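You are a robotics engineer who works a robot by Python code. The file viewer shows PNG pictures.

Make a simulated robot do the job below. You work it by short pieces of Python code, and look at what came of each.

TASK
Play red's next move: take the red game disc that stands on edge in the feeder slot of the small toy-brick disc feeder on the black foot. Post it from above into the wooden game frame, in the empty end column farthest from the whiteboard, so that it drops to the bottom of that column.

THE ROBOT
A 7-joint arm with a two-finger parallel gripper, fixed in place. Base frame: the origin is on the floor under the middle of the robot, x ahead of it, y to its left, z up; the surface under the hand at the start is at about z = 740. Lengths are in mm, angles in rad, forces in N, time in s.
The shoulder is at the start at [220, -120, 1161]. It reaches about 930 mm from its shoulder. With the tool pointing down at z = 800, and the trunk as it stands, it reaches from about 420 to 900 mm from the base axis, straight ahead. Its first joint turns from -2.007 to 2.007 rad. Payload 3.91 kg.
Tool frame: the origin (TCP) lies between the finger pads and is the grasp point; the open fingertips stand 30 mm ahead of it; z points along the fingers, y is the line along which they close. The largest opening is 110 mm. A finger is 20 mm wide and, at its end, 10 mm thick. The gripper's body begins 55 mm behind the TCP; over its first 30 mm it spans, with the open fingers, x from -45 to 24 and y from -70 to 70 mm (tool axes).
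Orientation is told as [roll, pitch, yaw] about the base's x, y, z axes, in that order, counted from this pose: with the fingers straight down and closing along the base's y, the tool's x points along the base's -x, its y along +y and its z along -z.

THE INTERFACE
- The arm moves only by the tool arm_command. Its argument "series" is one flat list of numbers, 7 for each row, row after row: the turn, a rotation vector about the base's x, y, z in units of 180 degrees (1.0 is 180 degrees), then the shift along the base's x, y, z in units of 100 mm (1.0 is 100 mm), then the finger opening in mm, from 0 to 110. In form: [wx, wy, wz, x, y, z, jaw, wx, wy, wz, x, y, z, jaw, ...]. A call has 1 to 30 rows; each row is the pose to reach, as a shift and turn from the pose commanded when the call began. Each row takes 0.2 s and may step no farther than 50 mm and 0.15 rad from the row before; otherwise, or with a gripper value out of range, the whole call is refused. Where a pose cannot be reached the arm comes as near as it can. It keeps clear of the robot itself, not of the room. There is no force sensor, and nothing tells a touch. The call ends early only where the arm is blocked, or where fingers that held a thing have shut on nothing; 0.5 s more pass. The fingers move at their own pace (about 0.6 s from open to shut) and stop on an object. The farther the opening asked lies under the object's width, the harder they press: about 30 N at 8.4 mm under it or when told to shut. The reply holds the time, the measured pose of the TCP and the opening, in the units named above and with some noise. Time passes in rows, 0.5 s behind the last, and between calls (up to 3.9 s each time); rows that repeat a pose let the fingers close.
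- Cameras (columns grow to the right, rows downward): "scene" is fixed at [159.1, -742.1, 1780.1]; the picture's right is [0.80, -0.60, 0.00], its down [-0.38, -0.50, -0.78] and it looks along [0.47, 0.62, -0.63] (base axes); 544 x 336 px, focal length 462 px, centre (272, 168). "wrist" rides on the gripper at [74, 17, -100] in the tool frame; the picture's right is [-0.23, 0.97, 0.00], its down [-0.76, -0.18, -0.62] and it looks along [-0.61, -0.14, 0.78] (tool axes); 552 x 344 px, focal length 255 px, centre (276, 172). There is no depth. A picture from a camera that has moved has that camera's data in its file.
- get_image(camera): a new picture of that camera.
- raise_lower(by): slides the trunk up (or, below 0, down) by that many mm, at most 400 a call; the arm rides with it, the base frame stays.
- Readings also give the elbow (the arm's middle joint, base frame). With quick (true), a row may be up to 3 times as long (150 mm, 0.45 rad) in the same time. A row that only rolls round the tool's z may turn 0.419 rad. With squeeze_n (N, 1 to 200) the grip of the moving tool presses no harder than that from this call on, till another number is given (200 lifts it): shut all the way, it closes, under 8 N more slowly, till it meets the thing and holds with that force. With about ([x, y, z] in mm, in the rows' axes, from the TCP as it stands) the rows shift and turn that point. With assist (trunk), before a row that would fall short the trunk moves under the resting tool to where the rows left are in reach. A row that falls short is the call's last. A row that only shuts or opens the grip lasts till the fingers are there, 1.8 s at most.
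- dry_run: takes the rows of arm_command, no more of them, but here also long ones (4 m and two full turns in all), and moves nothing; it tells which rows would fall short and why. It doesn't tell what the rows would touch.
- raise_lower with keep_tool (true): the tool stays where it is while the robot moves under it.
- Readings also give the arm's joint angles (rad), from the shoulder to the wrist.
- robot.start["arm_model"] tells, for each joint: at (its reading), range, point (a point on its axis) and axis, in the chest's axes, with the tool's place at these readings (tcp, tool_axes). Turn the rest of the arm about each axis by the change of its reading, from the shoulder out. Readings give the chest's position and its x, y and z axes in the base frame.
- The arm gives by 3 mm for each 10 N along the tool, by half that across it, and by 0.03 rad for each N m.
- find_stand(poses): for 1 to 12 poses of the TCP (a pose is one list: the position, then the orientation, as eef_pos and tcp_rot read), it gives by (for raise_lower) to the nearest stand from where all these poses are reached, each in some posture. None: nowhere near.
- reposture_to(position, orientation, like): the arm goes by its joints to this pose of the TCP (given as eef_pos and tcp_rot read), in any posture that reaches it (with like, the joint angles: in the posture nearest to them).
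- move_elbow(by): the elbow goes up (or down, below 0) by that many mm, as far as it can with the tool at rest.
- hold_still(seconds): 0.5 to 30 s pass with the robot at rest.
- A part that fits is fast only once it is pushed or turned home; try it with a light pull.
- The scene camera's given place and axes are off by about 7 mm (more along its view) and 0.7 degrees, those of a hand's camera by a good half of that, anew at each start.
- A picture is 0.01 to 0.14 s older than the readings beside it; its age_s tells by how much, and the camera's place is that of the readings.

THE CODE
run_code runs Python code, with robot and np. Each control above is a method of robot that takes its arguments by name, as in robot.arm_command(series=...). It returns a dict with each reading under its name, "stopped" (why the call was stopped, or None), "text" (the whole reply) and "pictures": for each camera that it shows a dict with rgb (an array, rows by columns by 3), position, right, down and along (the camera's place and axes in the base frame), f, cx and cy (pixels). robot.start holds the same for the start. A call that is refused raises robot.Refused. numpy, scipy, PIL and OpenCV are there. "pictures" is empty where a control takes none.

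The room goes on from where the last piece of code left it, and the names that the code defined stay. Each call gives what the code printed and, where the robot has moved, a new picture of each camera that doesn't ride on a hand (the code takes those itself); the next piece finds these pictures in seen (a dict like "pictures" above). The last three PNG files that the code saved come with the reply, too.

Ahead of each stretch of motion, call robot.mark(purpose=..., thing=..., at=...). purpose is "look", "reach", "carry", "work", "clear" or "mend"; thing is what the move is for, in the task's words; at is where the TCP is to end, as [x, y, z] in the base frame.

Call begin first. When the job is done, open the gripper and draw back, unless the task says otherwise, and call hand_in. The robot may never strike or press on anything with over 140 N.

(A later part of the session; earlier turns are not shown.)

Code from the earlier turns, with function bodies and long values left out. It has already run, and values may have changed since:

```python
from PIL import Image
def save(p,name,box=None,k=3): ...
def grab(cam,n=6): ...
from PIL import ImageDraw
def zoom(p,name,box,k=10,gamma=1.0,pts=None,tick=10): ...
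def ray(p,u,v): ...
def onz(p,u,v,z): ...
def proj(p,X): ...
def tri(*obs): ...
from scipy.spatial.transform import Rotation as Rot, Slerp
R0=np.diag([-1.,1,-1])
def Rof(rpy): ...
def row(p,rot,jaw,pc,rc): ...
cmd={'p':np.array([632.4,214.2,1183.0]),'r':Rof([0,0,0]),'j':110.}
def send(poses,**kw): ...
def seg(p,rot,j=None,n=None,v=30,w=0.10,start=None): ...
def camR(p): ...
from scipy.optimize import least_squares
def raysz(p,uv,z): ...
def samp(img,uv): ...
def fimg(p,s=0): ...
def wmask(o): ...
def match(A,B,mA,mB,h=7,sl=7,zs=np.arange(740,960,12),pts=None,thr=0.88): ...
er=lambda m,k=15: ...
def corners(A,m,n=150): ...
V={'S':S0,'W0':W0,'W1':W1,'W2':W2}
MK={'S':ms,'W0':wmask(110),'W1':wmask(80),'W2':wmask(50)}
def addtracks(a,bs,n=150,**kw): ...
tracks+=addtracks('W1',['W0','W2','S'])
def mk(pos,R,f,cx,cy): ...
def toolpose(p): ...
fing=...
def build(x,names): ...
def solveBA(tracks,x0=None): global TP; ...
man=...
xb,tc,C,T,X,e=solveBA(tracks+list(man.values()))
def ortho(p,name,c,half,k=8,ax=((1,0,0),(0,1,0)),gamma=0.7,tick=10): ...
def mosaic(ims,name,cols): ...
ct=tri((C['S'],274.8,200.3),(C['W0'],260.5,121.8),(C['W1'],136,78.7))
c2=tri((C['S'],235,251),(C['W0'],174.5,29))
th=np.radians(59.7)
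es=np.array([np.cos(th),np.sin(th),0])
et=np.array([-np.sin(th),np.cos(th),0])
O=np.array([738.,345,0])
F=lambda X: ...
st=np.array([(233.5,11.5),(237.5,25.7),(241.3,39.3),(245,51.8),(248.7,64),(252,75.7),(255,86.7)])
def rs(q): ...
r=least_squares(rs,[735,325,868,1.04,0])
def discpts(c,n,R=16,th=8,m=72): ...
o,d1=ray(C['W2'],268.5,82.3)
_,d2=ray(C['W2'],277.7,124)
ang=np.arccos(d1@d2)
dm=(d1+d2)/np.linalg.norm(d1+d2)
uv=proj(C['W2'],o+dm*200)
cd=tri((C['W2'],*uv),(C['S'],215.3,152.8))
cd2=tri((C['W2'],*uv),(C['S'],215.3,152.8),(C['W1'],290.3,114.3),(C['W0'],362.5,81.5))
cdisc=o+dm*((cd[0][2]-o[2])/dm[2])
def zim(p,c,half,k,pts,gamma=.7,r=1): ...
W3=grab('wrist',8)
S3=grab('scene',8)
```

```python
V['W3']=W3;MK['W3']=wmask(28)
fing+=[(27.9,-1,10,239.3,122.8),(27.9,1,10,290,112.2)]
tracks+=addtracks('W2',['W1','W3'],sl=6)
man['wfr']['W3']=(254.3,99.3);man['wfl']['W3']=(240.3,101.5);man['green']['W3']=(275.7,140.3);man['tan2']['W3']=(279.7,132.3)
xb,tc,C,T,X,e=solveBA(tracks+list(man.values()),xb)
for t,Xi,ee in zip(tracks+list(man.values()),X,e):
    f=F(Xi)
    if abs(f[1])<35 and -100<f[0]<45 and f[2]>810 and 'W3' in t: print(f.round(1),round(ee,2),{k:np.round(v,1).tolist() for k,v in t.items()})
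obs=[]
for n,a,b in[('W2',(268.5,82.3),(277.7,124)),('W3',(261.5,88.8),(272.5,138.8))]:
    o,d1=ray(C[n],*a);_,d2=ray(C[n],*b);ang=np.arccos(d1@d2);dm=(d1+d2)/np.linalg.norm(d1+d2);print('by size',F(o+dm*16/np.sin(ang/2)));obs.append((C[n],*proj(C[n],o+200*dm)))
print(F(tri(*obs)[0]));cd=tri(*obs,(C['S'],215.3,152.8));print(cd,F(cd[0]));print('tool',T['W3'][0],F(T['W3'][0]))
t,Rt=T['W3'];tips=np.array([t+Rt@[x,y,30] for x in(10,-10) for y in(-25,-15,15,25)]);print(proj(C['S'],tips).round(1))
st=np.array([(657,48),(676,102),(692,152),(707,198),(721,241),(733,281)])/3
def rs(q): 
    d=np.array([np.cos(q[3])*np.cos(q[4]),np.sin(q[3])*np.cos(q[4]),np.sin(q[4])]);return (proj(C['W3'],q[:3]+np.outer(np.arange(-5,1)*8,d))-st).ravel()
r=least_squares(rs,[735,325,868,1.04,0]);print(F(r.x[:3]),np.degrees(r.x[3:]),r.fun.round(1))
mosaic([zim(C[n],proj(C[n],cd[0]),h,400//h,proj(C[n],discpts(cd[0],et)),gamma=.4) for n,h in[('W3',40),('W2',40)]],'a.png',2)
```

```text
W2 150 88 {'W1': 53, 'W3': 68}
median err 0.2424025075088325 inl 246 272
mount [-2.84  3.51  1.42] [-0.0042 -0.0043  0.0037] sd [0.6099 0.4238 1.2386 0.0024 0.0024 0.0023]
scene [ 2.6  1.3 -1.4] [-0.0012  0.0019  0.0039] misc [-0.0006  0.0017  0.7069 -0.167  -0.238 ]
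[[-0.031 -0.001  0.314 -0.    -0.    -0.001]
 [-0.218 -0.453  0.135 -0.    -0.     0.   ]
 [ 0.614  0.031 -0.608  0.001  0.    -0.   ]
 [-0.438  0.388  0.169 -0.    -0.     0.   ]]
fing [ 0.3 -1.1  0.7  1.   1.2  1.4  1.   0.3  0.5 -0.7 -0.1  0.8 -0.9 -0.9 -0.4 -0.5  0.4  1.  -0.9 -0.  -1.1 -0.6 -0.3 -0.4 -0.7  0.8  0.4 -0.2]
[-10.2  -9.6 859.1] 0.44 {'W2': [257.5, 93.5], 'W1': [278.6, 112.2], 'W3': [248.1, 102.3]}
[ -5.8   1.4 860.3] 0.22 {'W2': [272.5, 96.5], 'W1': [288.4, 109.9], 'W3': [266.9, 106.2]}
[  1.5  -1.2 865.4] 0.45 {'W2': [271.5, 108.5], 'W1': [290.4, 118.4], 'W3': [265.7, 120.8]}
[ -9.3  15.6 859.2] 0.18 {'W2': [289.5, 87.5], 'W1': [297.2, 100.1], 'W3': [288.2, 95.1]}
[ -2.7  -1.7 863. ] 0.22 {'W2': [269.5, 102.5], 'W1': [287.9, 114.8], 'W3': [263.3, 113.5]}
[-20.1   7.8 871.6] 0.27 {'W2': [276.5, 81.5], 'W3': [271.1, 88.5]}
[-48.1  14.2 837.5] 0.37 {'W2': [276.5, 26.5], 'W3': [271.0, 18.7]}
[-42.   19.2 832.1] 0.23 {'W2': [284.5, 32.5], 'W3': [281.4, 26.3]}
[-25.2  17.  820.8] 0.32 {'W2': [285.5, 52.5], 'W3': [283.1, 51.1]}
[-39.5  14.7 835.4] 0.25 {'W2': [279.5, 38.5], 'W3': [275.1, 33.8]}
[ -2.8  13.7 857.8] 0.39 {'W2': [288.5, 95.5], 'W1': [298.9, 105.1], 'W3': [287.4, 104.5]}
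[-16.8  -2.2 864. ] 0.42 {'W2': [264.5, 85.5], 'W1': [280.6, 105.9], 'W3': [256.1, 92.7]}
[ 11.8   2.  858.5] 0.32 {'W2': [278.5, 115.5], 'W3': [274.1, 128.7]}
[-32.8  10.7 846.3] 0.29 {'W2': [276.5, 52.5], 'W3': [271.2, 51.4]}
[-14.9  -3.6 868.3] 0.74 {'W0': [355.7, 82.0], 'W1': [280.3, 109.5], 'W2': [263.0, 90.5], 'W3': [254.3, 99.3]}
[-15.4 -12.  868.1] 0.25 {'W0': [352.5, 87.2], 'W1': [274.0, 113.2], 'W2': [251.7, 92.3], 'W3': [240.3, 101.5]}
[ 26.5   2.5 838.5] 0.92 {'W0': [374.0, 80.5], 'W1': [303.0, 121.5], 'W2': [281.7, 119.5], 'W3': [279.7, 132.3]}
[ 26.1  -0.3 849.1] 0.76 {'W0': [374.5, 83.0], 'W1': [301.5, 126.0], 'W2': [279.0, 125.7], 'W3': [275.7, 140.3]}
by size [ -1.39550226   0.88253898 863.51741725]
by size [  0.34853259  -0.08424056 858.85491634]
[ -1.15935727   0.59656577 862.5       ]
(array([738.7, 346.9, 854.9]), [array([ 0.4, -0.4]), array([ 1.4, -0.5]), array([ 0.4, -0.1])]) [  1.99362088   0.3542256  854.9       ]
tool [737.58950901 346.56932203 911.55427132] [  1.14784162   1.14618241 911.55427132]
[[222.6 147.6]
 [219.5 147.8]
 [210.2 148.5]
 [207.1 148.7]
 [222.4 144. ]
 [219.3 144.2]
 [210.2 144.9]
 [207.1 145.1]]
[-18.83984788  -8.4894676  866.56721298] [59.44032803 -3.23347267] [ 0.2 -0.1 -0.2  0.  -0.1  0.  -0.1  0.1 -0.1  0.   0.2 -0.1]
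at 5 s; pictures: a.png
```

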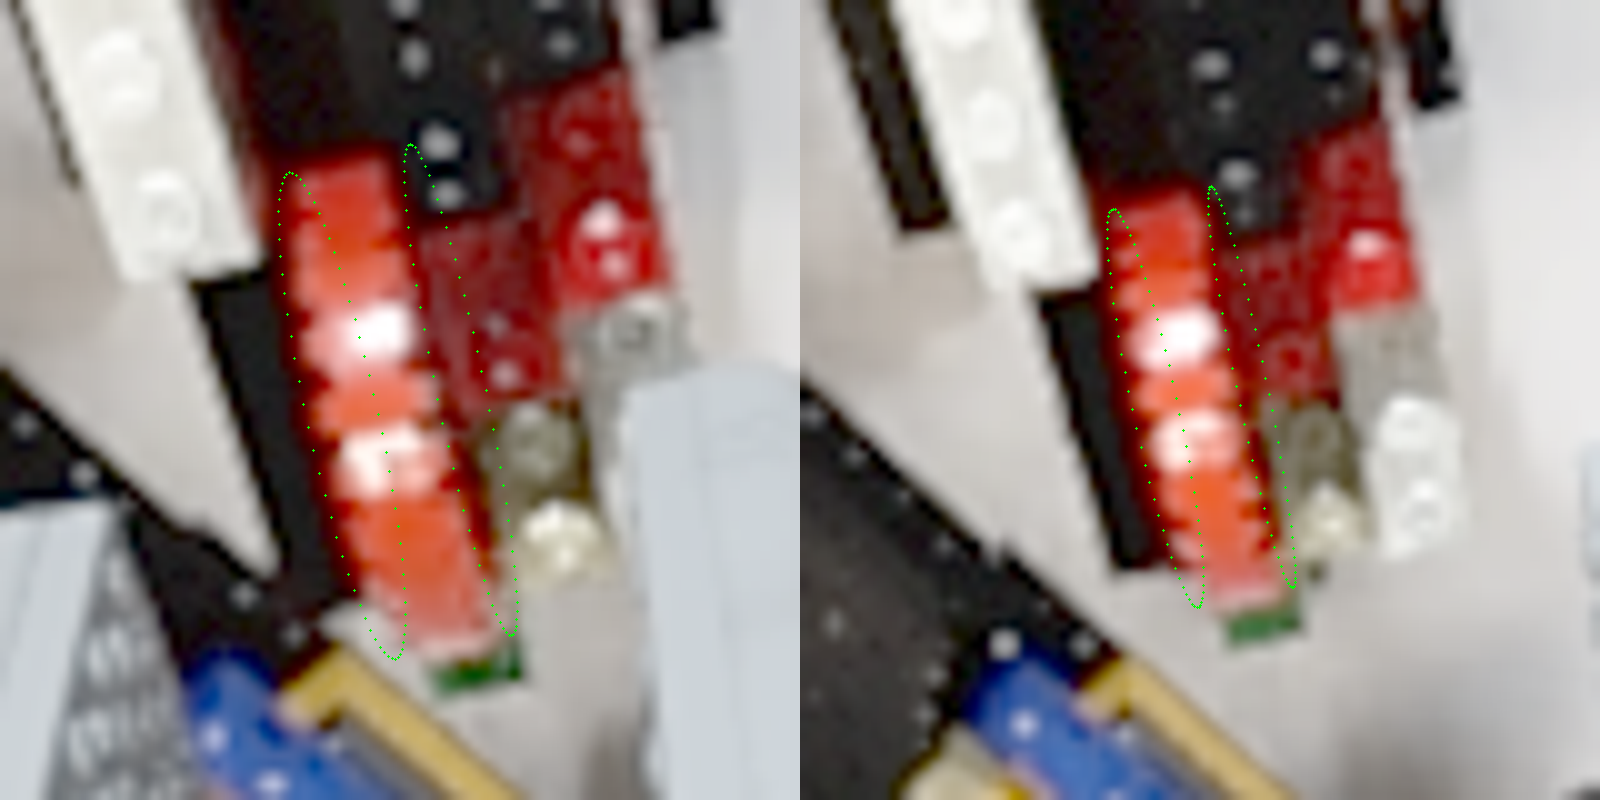

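```python
pg=cmd['p']-0.9*et; pg[2]=890.5
rows=seg(pg,cmd['r'],20,n=3)+[(pg,cmd['r'],20),(pg,cmd['r'],0)]
send(rows,squeeze_n=20)
W4=grab('wrist',8);S4=grab('scene',4)
save(W4,'w.png'); zoom(W4,'b.png',(215,80,315,180),10,0.6,tick=5); zoom(S4,'c.png',(195,125,240,180),18,0.7,tick=5)
print(toolpose(W4)[0])
```

```text
t: 7.5
eef_pos: [737.8, 345.3, 891.3]
tcp_rot: [0.002, -0.003, 1.048]
opening: 5.9
joint angles: [-0.627, 1.318, 0.302, 0.763, -0.328, 1.091, -0.188]
elbow: [519.5, 109.8, 1222.0]
joints allow a turn about the tool's z of: [3.491, -2.967]
trunk travel left (down, up): [-736.0, 254.0]
chest position: [221.2, 0.8, 1161.1]
chest axes: [[1.0, 0.0, -0.0011], [0.0, 1.0, -0.0002], [0.0011, 0.0002, 1.0]]
cmd [739.1 343.7 890.5] [0.    0.    1.047] stopped None
[738.72811179 346.4494835  892.96205411]
at 8 s; pictures: scene, w.png, b.png, c.png
```

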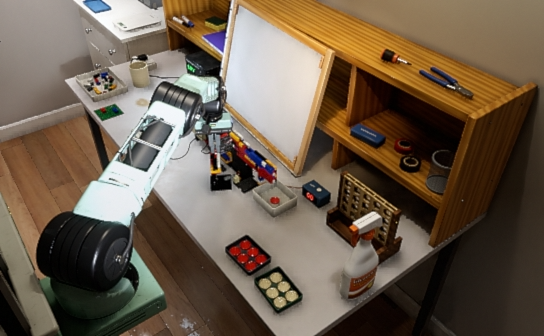

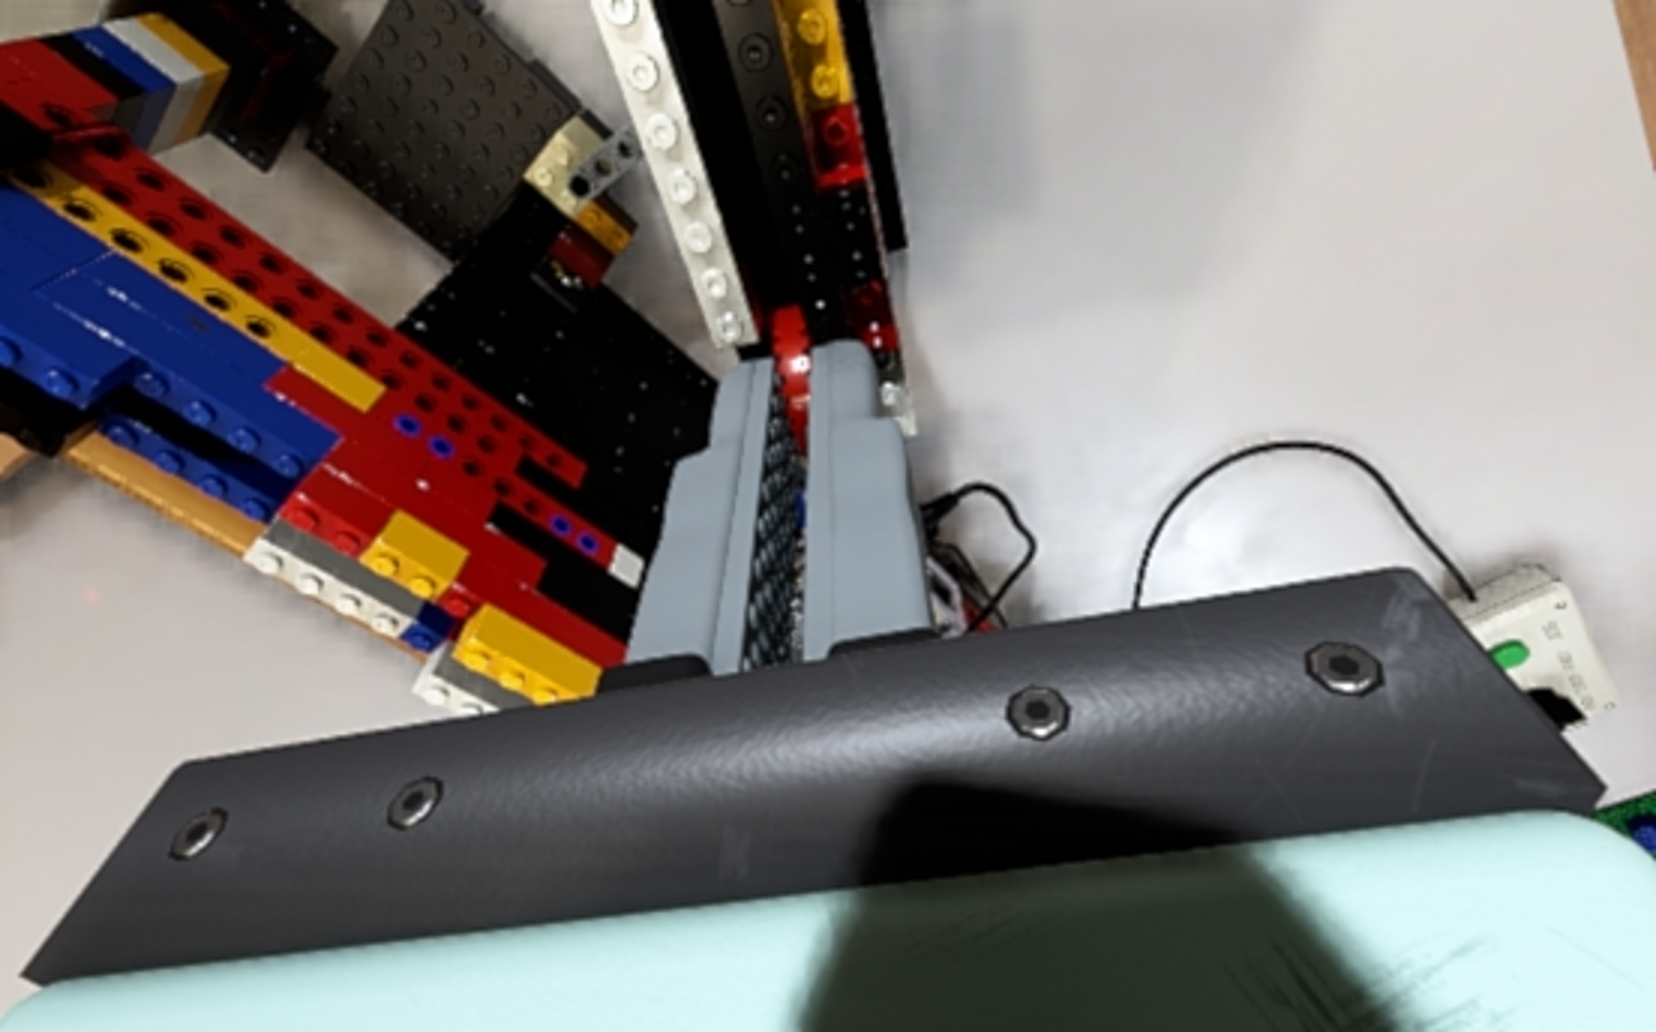

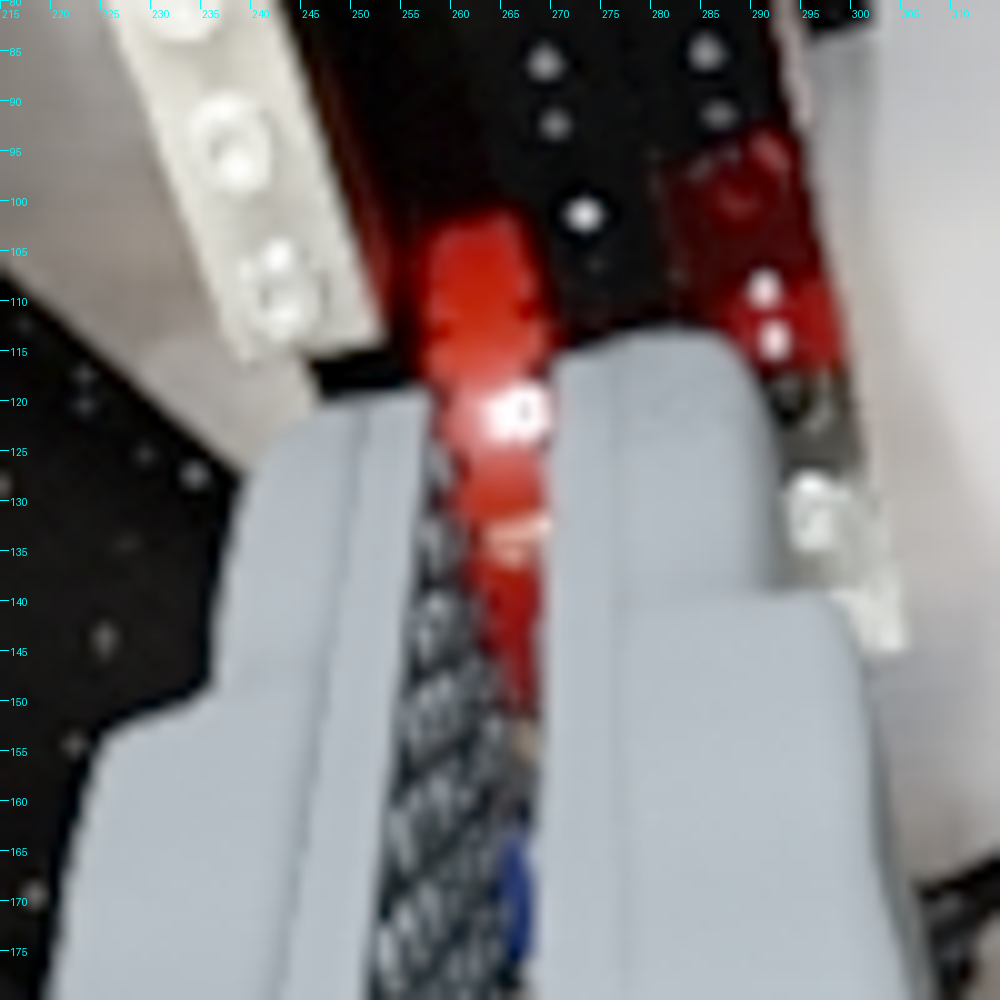

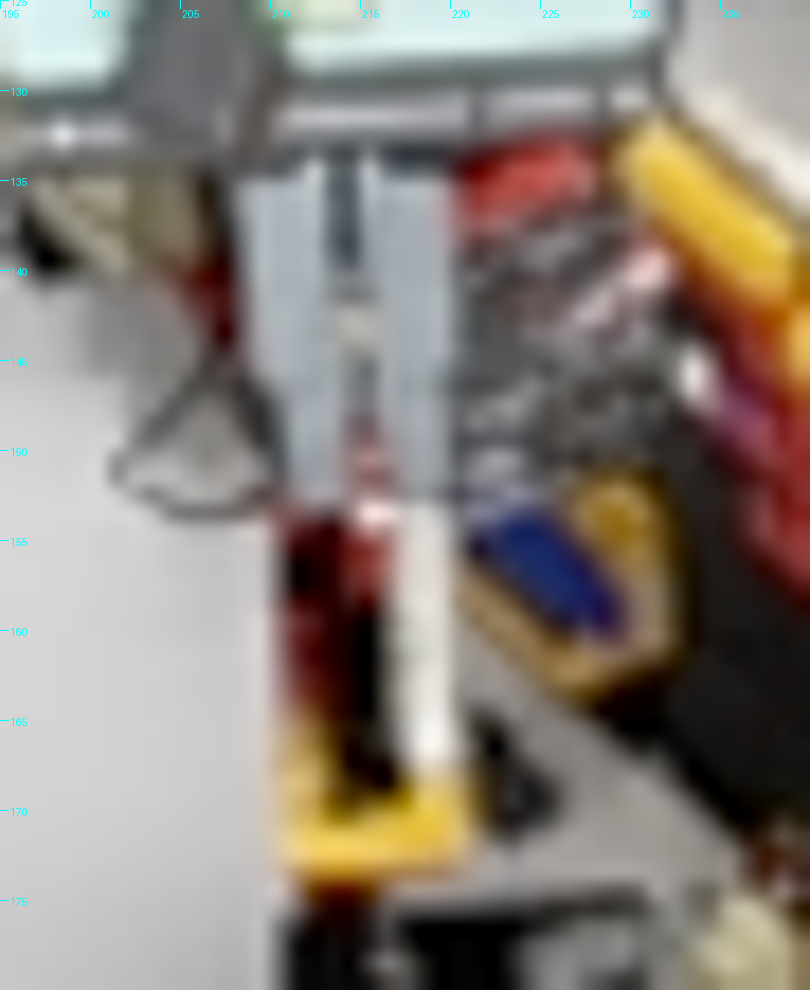

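```python
robot.mark(purpose='carry',thing='red game disc, to the end column of the wooden game frame',at=[942,-205,962])
send(seg(cmd['p']+[0,0,55],cmd['r'],0,n=4))
W5=grab('wrist',8);S5=grab('scene',8)
zoom(W5,'b.png',(215,70,315,170),10,0.6,tick=5); zoom(S5,'c.png',(195,115,240,195),13,0.7,tick=5)
print(toolpose(W5)[0])
def Rpost(tilt,lean,yaw=90):  # tilt: tips forward (deg); lean: wrist toward +y
    return Rot.from_euler('z',yaw-90,degrees=True)*Rot.from_euler('y',-tilt,degrees=True)*Rot.from_euler('x',-lean,degrees=True)*Rot.from_euler('z',90,degrees=True)
dT=np.array([0,0,35.5])
def tcpfor(c,r): return np.array(c,float)-r.as_matrix()@R0@dT
off=np.array([-0.4,2.2,1.7])
for lean in(0,10,18):
    for tilt in(2,3,4,5,6,8):
        r=Rpost(tilt,lean);ser=row([850,0,1030],r,0,cmd['p'],cmd['r'])
        for z in(975,945,925): ser+=row(tcpfor([944,-213,z],r)-off,r,0,cmd['p'],cmd['r'])
        print(lean,tilt,robot.dry_run(series=ser)['text'][:330].replace('\n',' '))
```

```text
t: 8.7
eef_pos: [736.4, 345.3, 946.8]
tcp_rot: [0.004, -0.003, 1.048]
opening: 5.9
joint angles: [-0.621, 1.225, 0.307, 0.796, -0.314, 1.152, -0.19]
elbow: [515.0, 105.7, 1254.6]
joints allow a turn about the tool's z of: [3.491, -2.967]
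trunk travel left (down, up): [-736.0, 254.0]
chest position: [221.2, 0.8, 1161.1]
chest axes: [[1.0, 0.0, -0.0011], [0.0, 1.0, -0.0002], [0.0011, 0.0002, 1.0]]
cmd [739.1 343.7 945.5] [0.    0.    1.047] stopped None
[738.75750611 345.4273379  947.86890562]
0 2 every row is in reach
0 3 every row is in reach
0 4 every row is in reach
0 5 every row is in reach
0 6 every row is in reach
0 8 every row is in reach
10 2 every row is in reach
10 3 every row is in reach
10 4 every row is in reach
10 5 every row is in reach
10 6 every row is in reach
10 8 every row is in reach
18 2 every row is in reach
18 3 every row is in reach
18 4 every row is in reach
18 5 every row is in reach
18 6 every row is in reach
18 8 every row is in reach
at 9 s; pictures: scene, b.png, c.png
```

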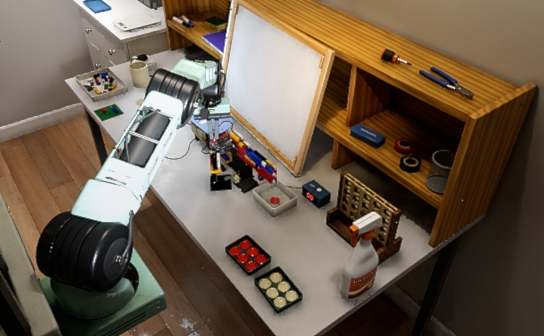

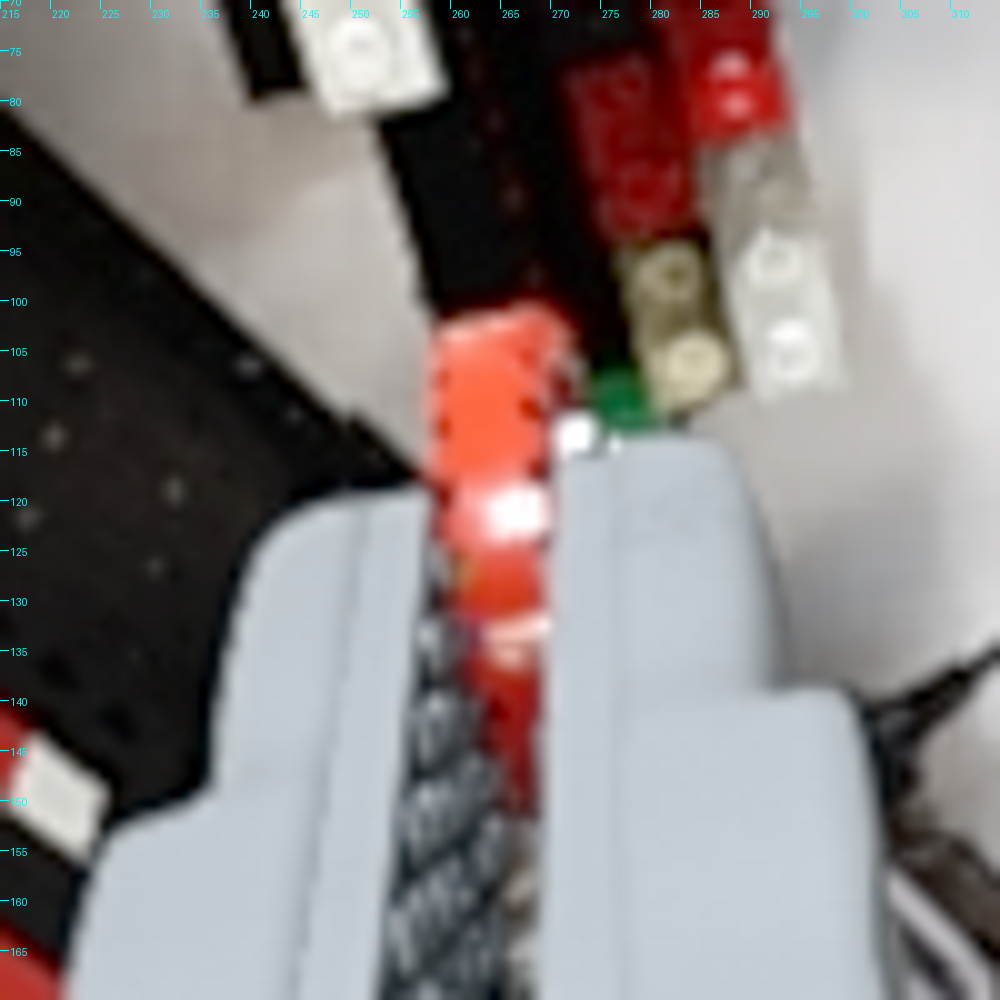

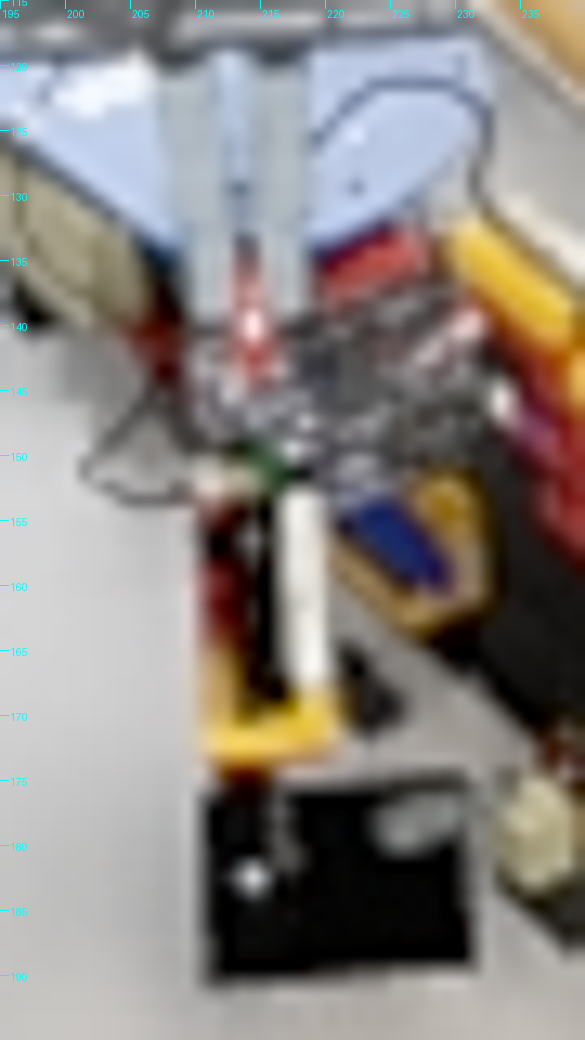

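```python
def bez(ctrl,rot,j,n):
    P=np.array([cmd['p']]+list(ctrl),float);tt=np.linspace(0,1,400)
    from math import comb
    m=len(P)-1;Q=sum(comb(m,i)*np.outer(tt**i*(1-tt)**(m-i),P[i]) for i in range(m+1))
    L=np.r_[0,np.cumsum(np.linalg.norm(np.diff(Q,axis=0),axis=1))];dr=(rot*cmd['r'].inv()).as_rotvec();out=[]
    for i in range(1,n+1):
        t=i/n;s=0.3*t+0.7*(3*t*t-2*t**3);out.append((np.array([np.interp(s*L[-1],L,Q[:,k]) for k in range(3)]),Rot.from_rotvec(dr*s)*cmd['r'],j))
    return out
rp=Rpost(3,10)
rows=bez([[755,290,1030],[835,-40,1045],[895,-197,1025]],rp,0,19)
ser=[float(x) for p,r,j in rows for x in row(p,r,j,cmd['p'],cmd['r'])]
d=robot.dry_run(series=ser)['text'];print(d)
if d.startswith('every'):
    send(rows)
    W6=grab('wrist',8);S6=grab('scene',8);save(W6,'w.png');print(toolpose(W6)[0])
```

```text
every row is in reach
t: 13.8
eef_pos: [891.8, -195.0, 1026.5]
tcp_rot: [-0.06, 0.175, 1.564]
opening: 5.9
joint angles: [0.211, 1.005, 0.332, 1.033, -0.508, 1.115, -1.381]
elbow: [554.7, -176.9, 1335.6]
joints allow a turn about the tool's z of: [4.887, -1.745]
trunk travel left (down, up): [-736.0, 254.0]
chest position: [219.8, -1.2, 1160.7]
chest axes: [[1.0, 0.0, -0.0013], [0.0, 1.0, 0.0006], [0.0013, -0.0006, 1.0]]
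cmd [ 895. -197. 1025.] [-0.053  0.174  1.562] stopped None
[ 894.09196935 -194.63847514 1027.05358419]
at 14 s; pictures: scene, w.png
```

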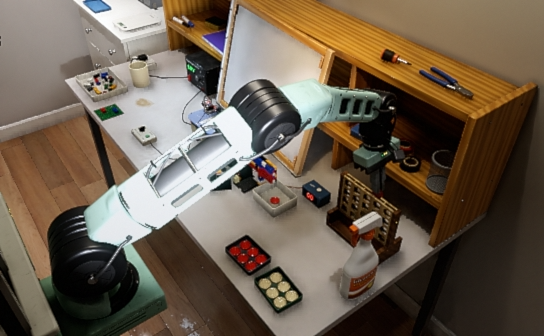

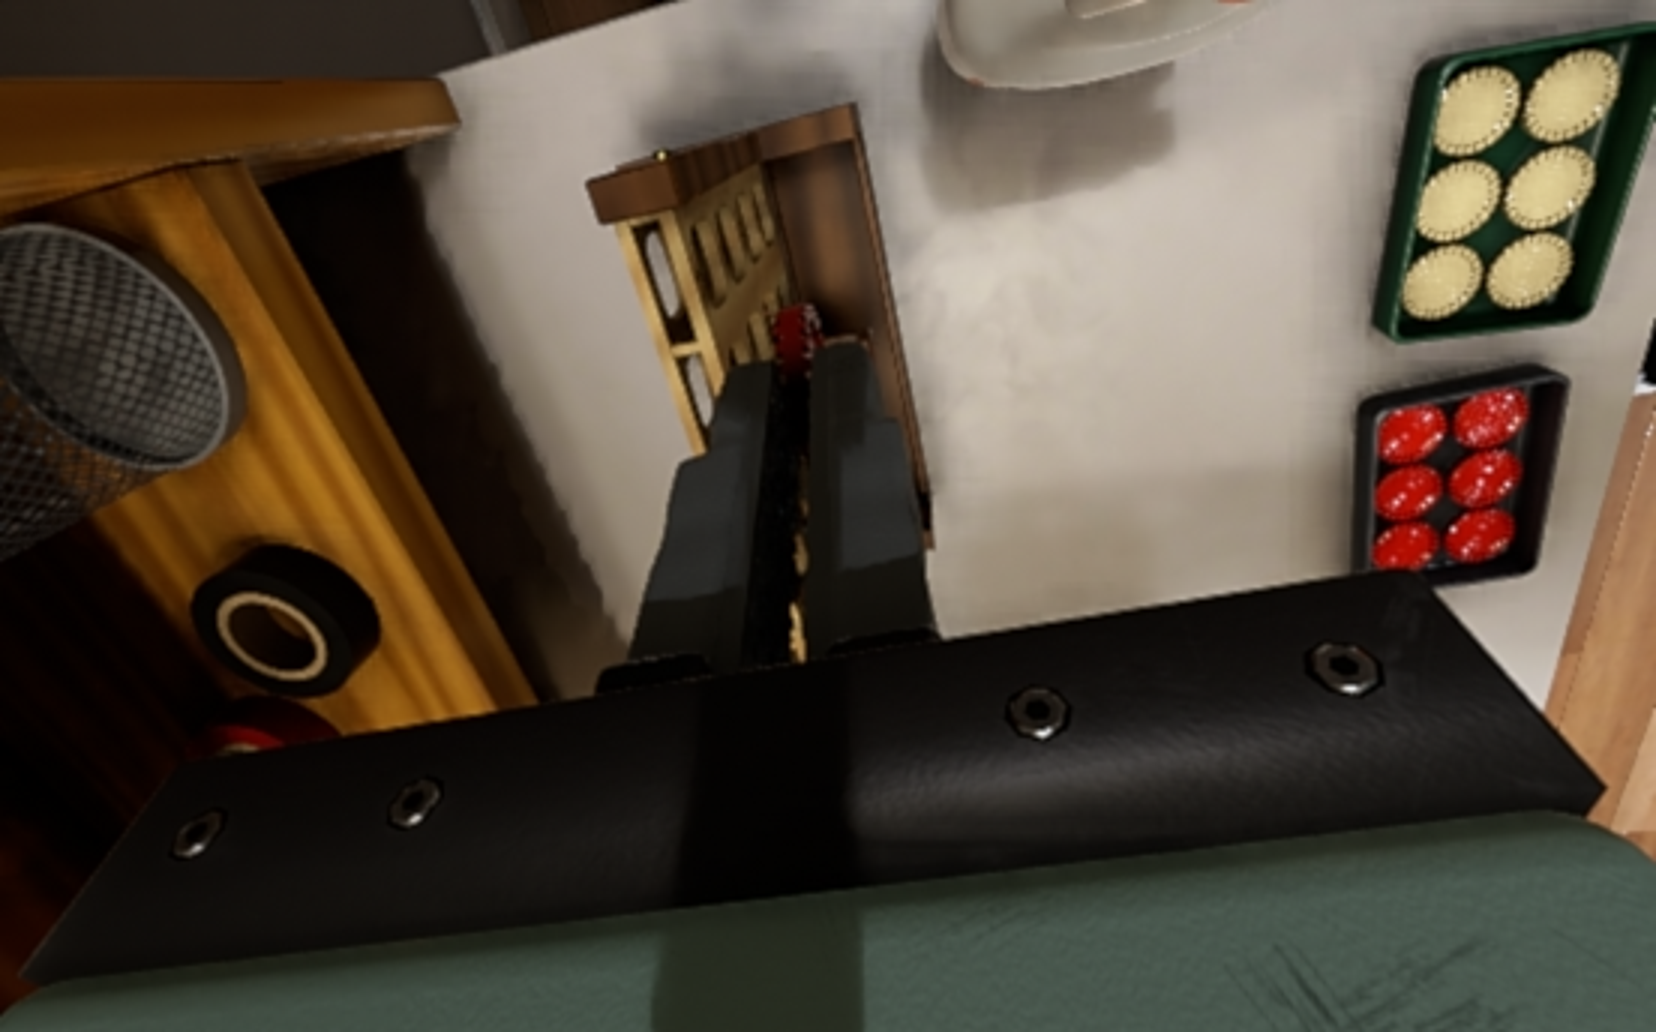

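```python
def cal(p):
    t,Rt=toolpose(p);c=mk(t+Rt@tc['position'],Rt@camR(tc),tc['f'],276.,172.);c['rgb']=p['rgb'];return c
zoom(W6,'a.png',(185,40,285,160),10,0.6,tick=5)
C6=cal(W6)
print('div',tri((C6,228,116.5),(C['S'],384.6,203)),'post',tri((C6,210.5,64.5),(C['S'],397.7,212)))
mosaic([ortho(C6,None,[945,-195,922],(30,60)),ortho(C['S'],None,[945,-195,922],(30,60))],'b.png',2)
o,d1=ray(tc,264.7,101.2);_,d2=ray(tc,276,159);print(proj(tc,discpts(dT,[0,1,0],th=7)).min(0),proj(tc,discpts(dT,[0,1,0],th=7)).max(0))
zim(W6,(266,120),30,16,proj(tc,discpts(dT,[0,1,0],th=7)),gamma=.5).save('c.png')
```

```text
div (array([ 943.1, -195.6,  922.8]), [array([-0.4, -0.4]), array([-0.2, -0. ])]) post (array([ 944.1, -239.4,  922.8]), [array([-1.6, -0.9]), array([-0.5,  0. ])])
[255.33945372  99.28973596] [280.38973069 155.69331208]
at 14 s; pictures: a.png, b.png, c.png
```

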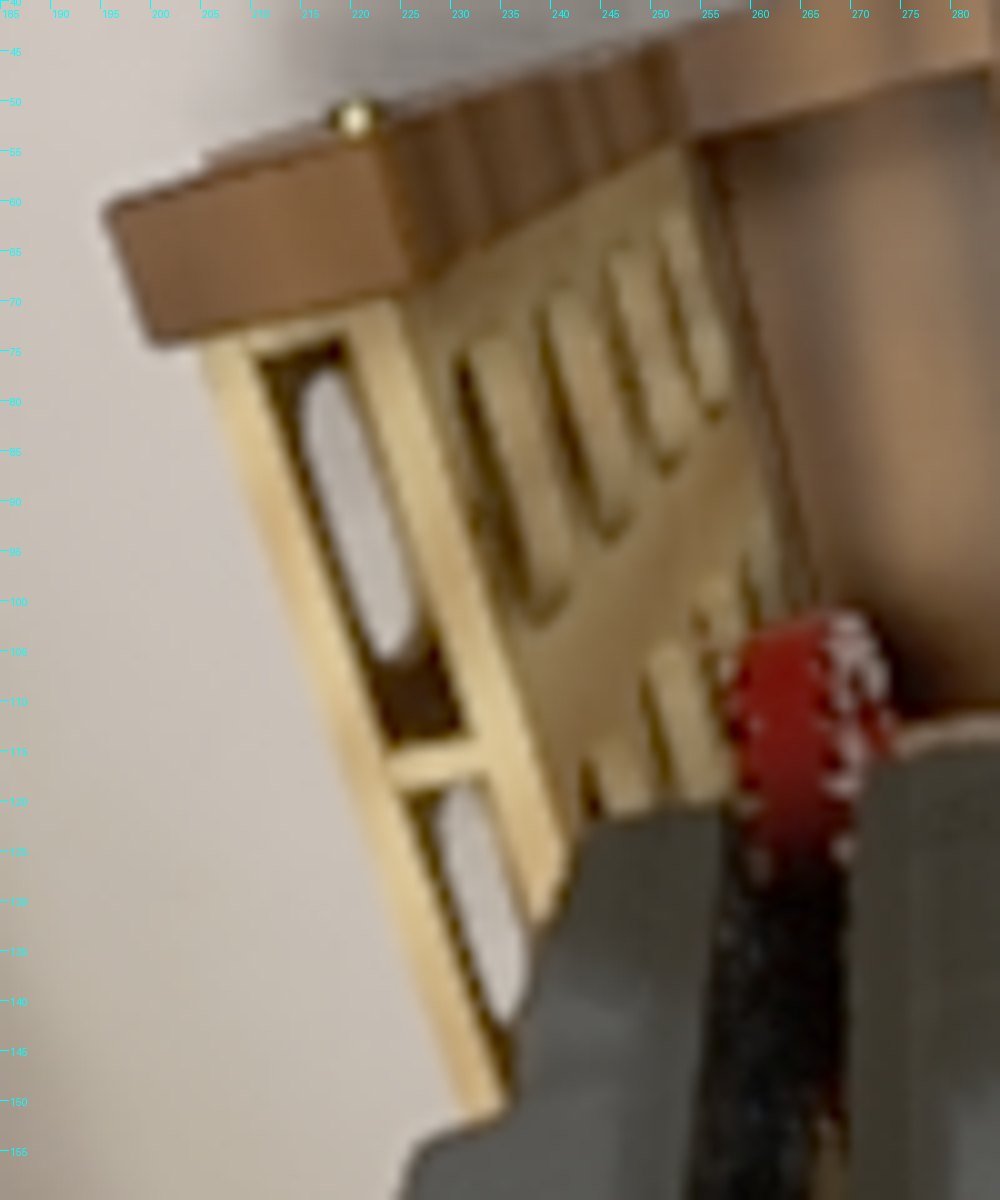

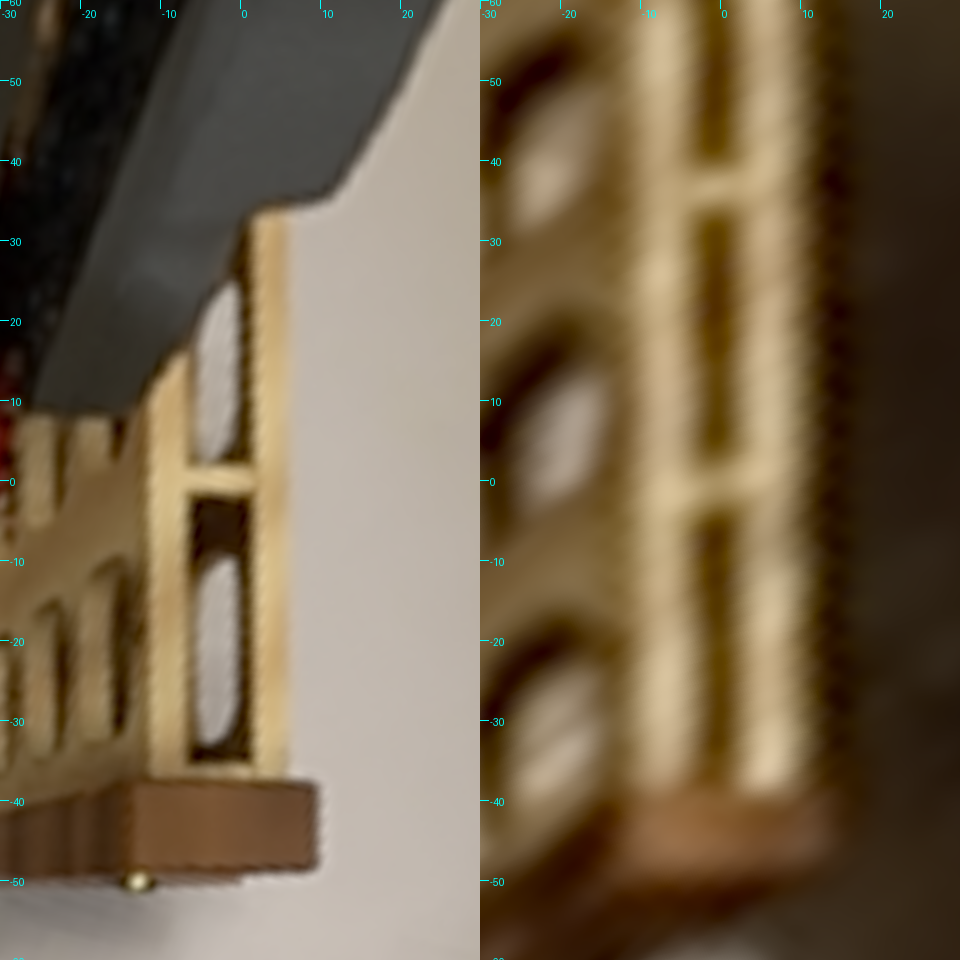

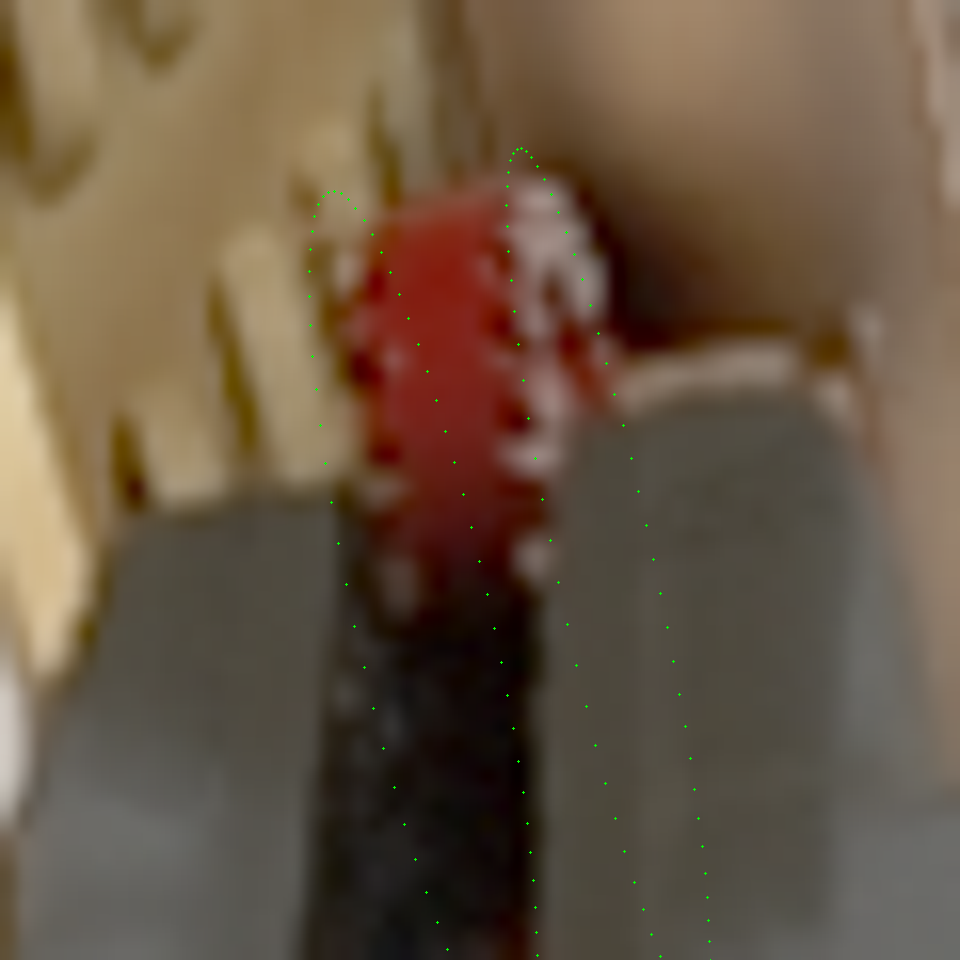

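```python
dT=np.array([-0.6,0.4,35.3]);off=np.array([-0.7,2.3,1.9])
ph=tcpfor([942.5,-213.5,946],rp)-off;print(ph)
rows=bez([[925,-206,1018],ph+[0,0,18],ph],rp,0,6)
send(rows)
W7=grab('wrist',10);S7=grab('scene',6);save(W7,'w.png');t7,R7=toolpose(W7);print(t7,t7+R7@dT)
zoom(W7,'a.png',(225,60,305,150),12,0.55,tick=5)
```

```text
[ 941.77460679 -210.26110398  978.94105172]
t: 15.5
eef_pos: [940.8, -210.4, 979.3]
tcp_rot: [-0.06, 0.175, 1.564]
opening: 5.9
joint angles: [0.166, 1.264, 0.323, 0.616, -0.506, 1.244, -1.485]
elbow: [592.9, -169.5, 1244.5]
joints allow a turn about the tool's z of: [4.712, -1.571]
trunk travel left (down, up): [-736.0, 254.0]
chest position: [219.9, -1.2, 1160.7]
chest axes: [[1.0, 0.0, -0.0013], [0.0, 1.0, 0.0006], [0.0013, -0.0006, 1.0]]
cmd [ 941.8 -210.3  978.9] [-0.053  0.174  1.562] stopped None
[ 941.03190079 -208.69690317  982.28986583] [ 942.653646   -214.20607359  947.45268764]
at 15 s; pictures: scene, w.png, a.png
```

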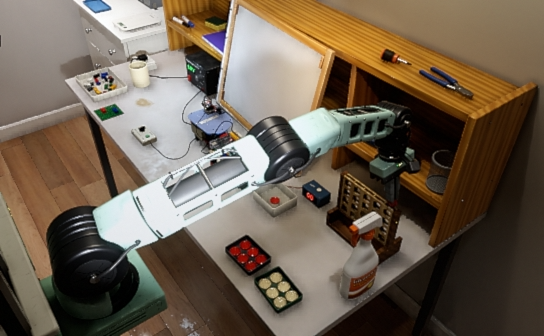

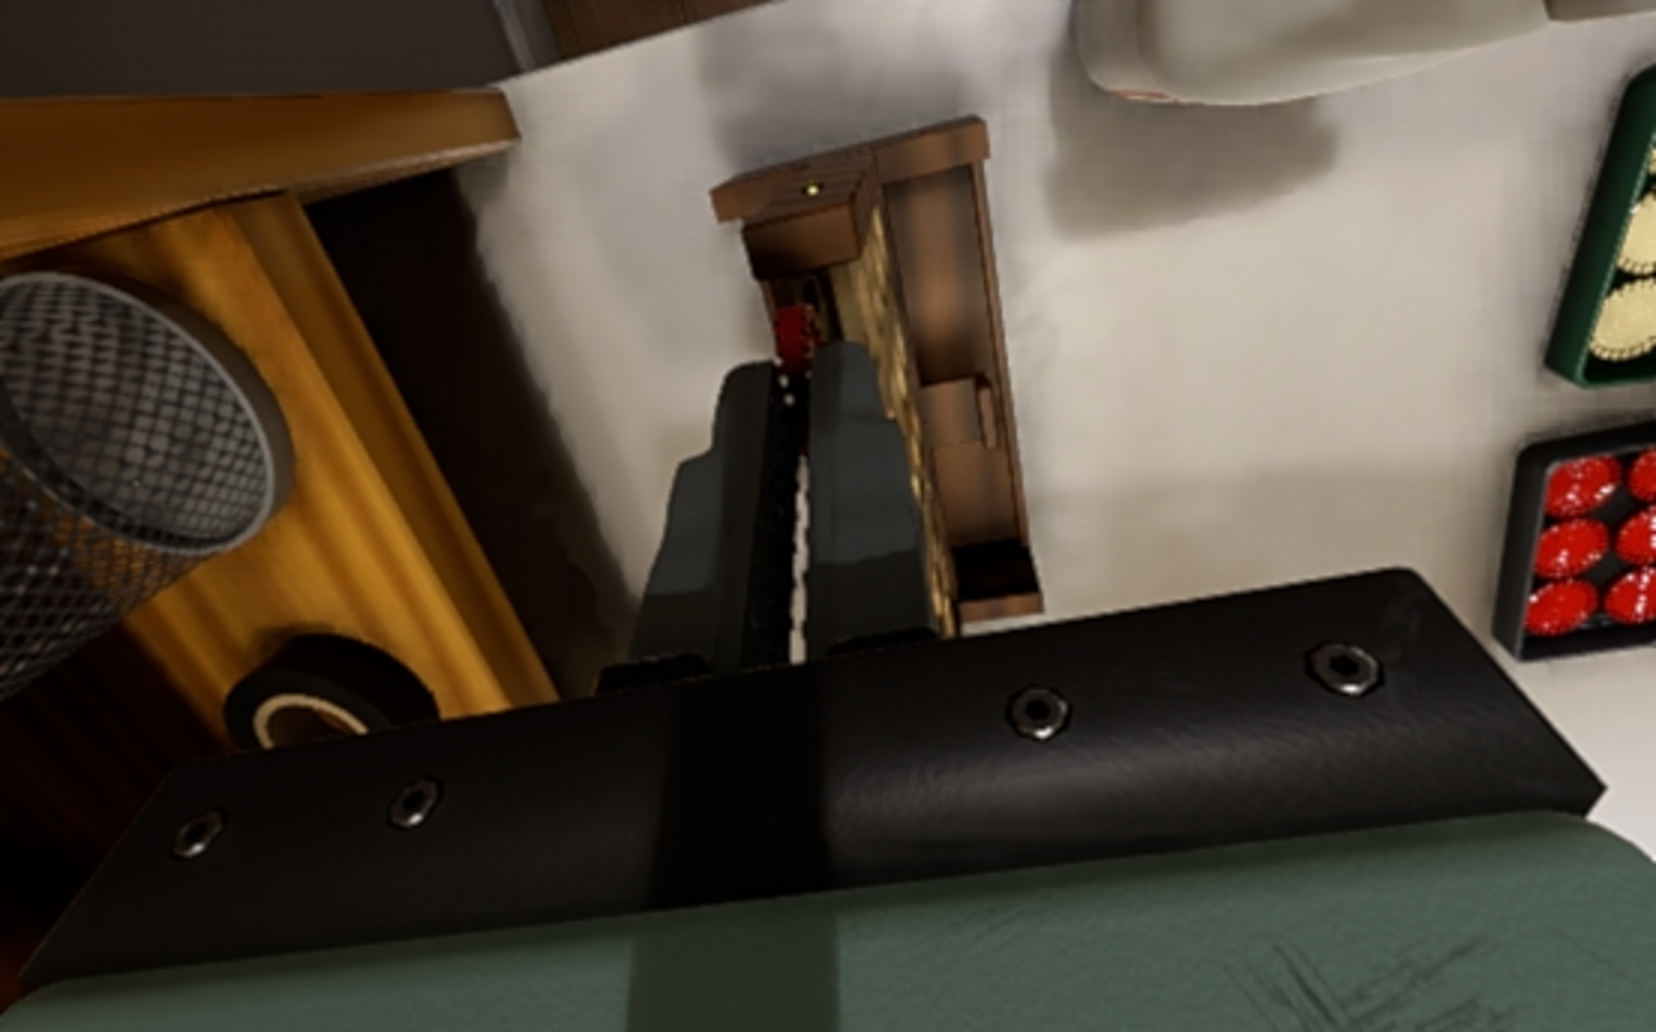

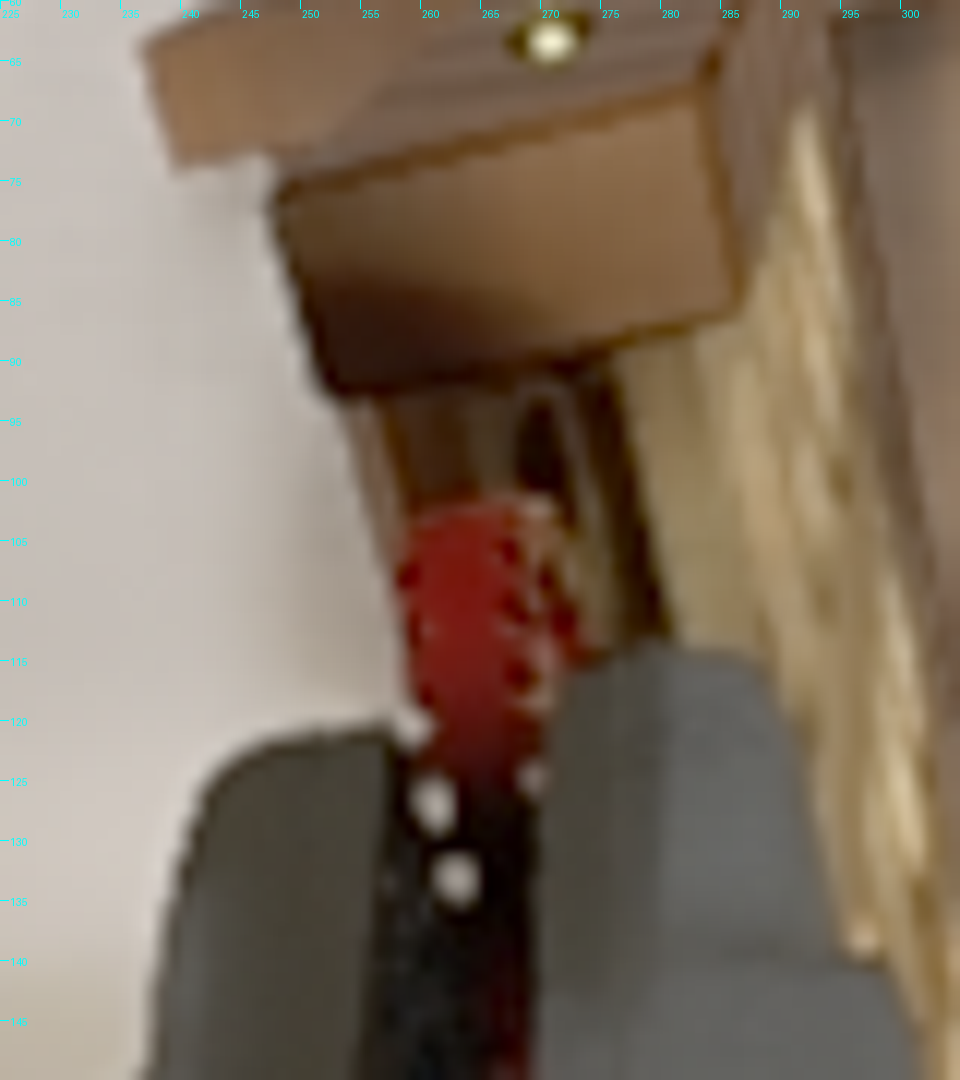

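```python
C7=cal(W7)
for a,b in[((195,60.5),(247,75.5)),((222.5,53),(283,66.5)),((226.5,68),(286.5,86)),((200,75),(252,94)),((220.4,51.7),(270.8,63.3))]: print(tri((C6,*a),(C7,*b)))
print('foot',tri((C6,856/3,102/3),(C7,978/3,114/3)), 'shelf',tri((C6,459/3,122/3),(C7,521/3,139/3)))
mosaic([ortho(Ck,None,[942.5,-213.5,z],(22,42),k=9,gamma=g,tick=5) for z in(920,923) for Ck,g in((C6,.6),(C7,.45))],'a.png',4)
zoom(S7,'c.png',(370,175,415,230),16,0.6,tick=5,pts=proj(C['S'],[[942.5,-213.5,922],t7+R7@dT]))
```

```text
(array([ 951.5, -244. ,  929.7]), [array([-0. ,  0.1]), array([ 0. , -0.1])])
(array([ 929.2, -244.2,  928.2]), [array([-0. ,  0.2]), array([ 0. , -0.2])])
(array([ 929.2, -233.3,  930.1]), [array([-0.1,  0.5]), array([ 0.2, -0.6])])
(array([ 951. , -233.3,  931.4]), [array([-0.1,  0.3]), array([ 0.1, -0.4])])
(array([ 940. , -244.9,  897.5]), [array([-0. ,  0.3]), array([ 0.1, -0.4])])
foot (array([ 890.8, -244.5,  761.1]), [array([ 0. , -0.2]), array([-0. ,  0.2])]) shelf (array([1066.4, -276.7,  766.2]), [array([-0. ,  0.3]), array([ 0. , -0.4])])
at 15 s; pictures: a.png, c.png
```

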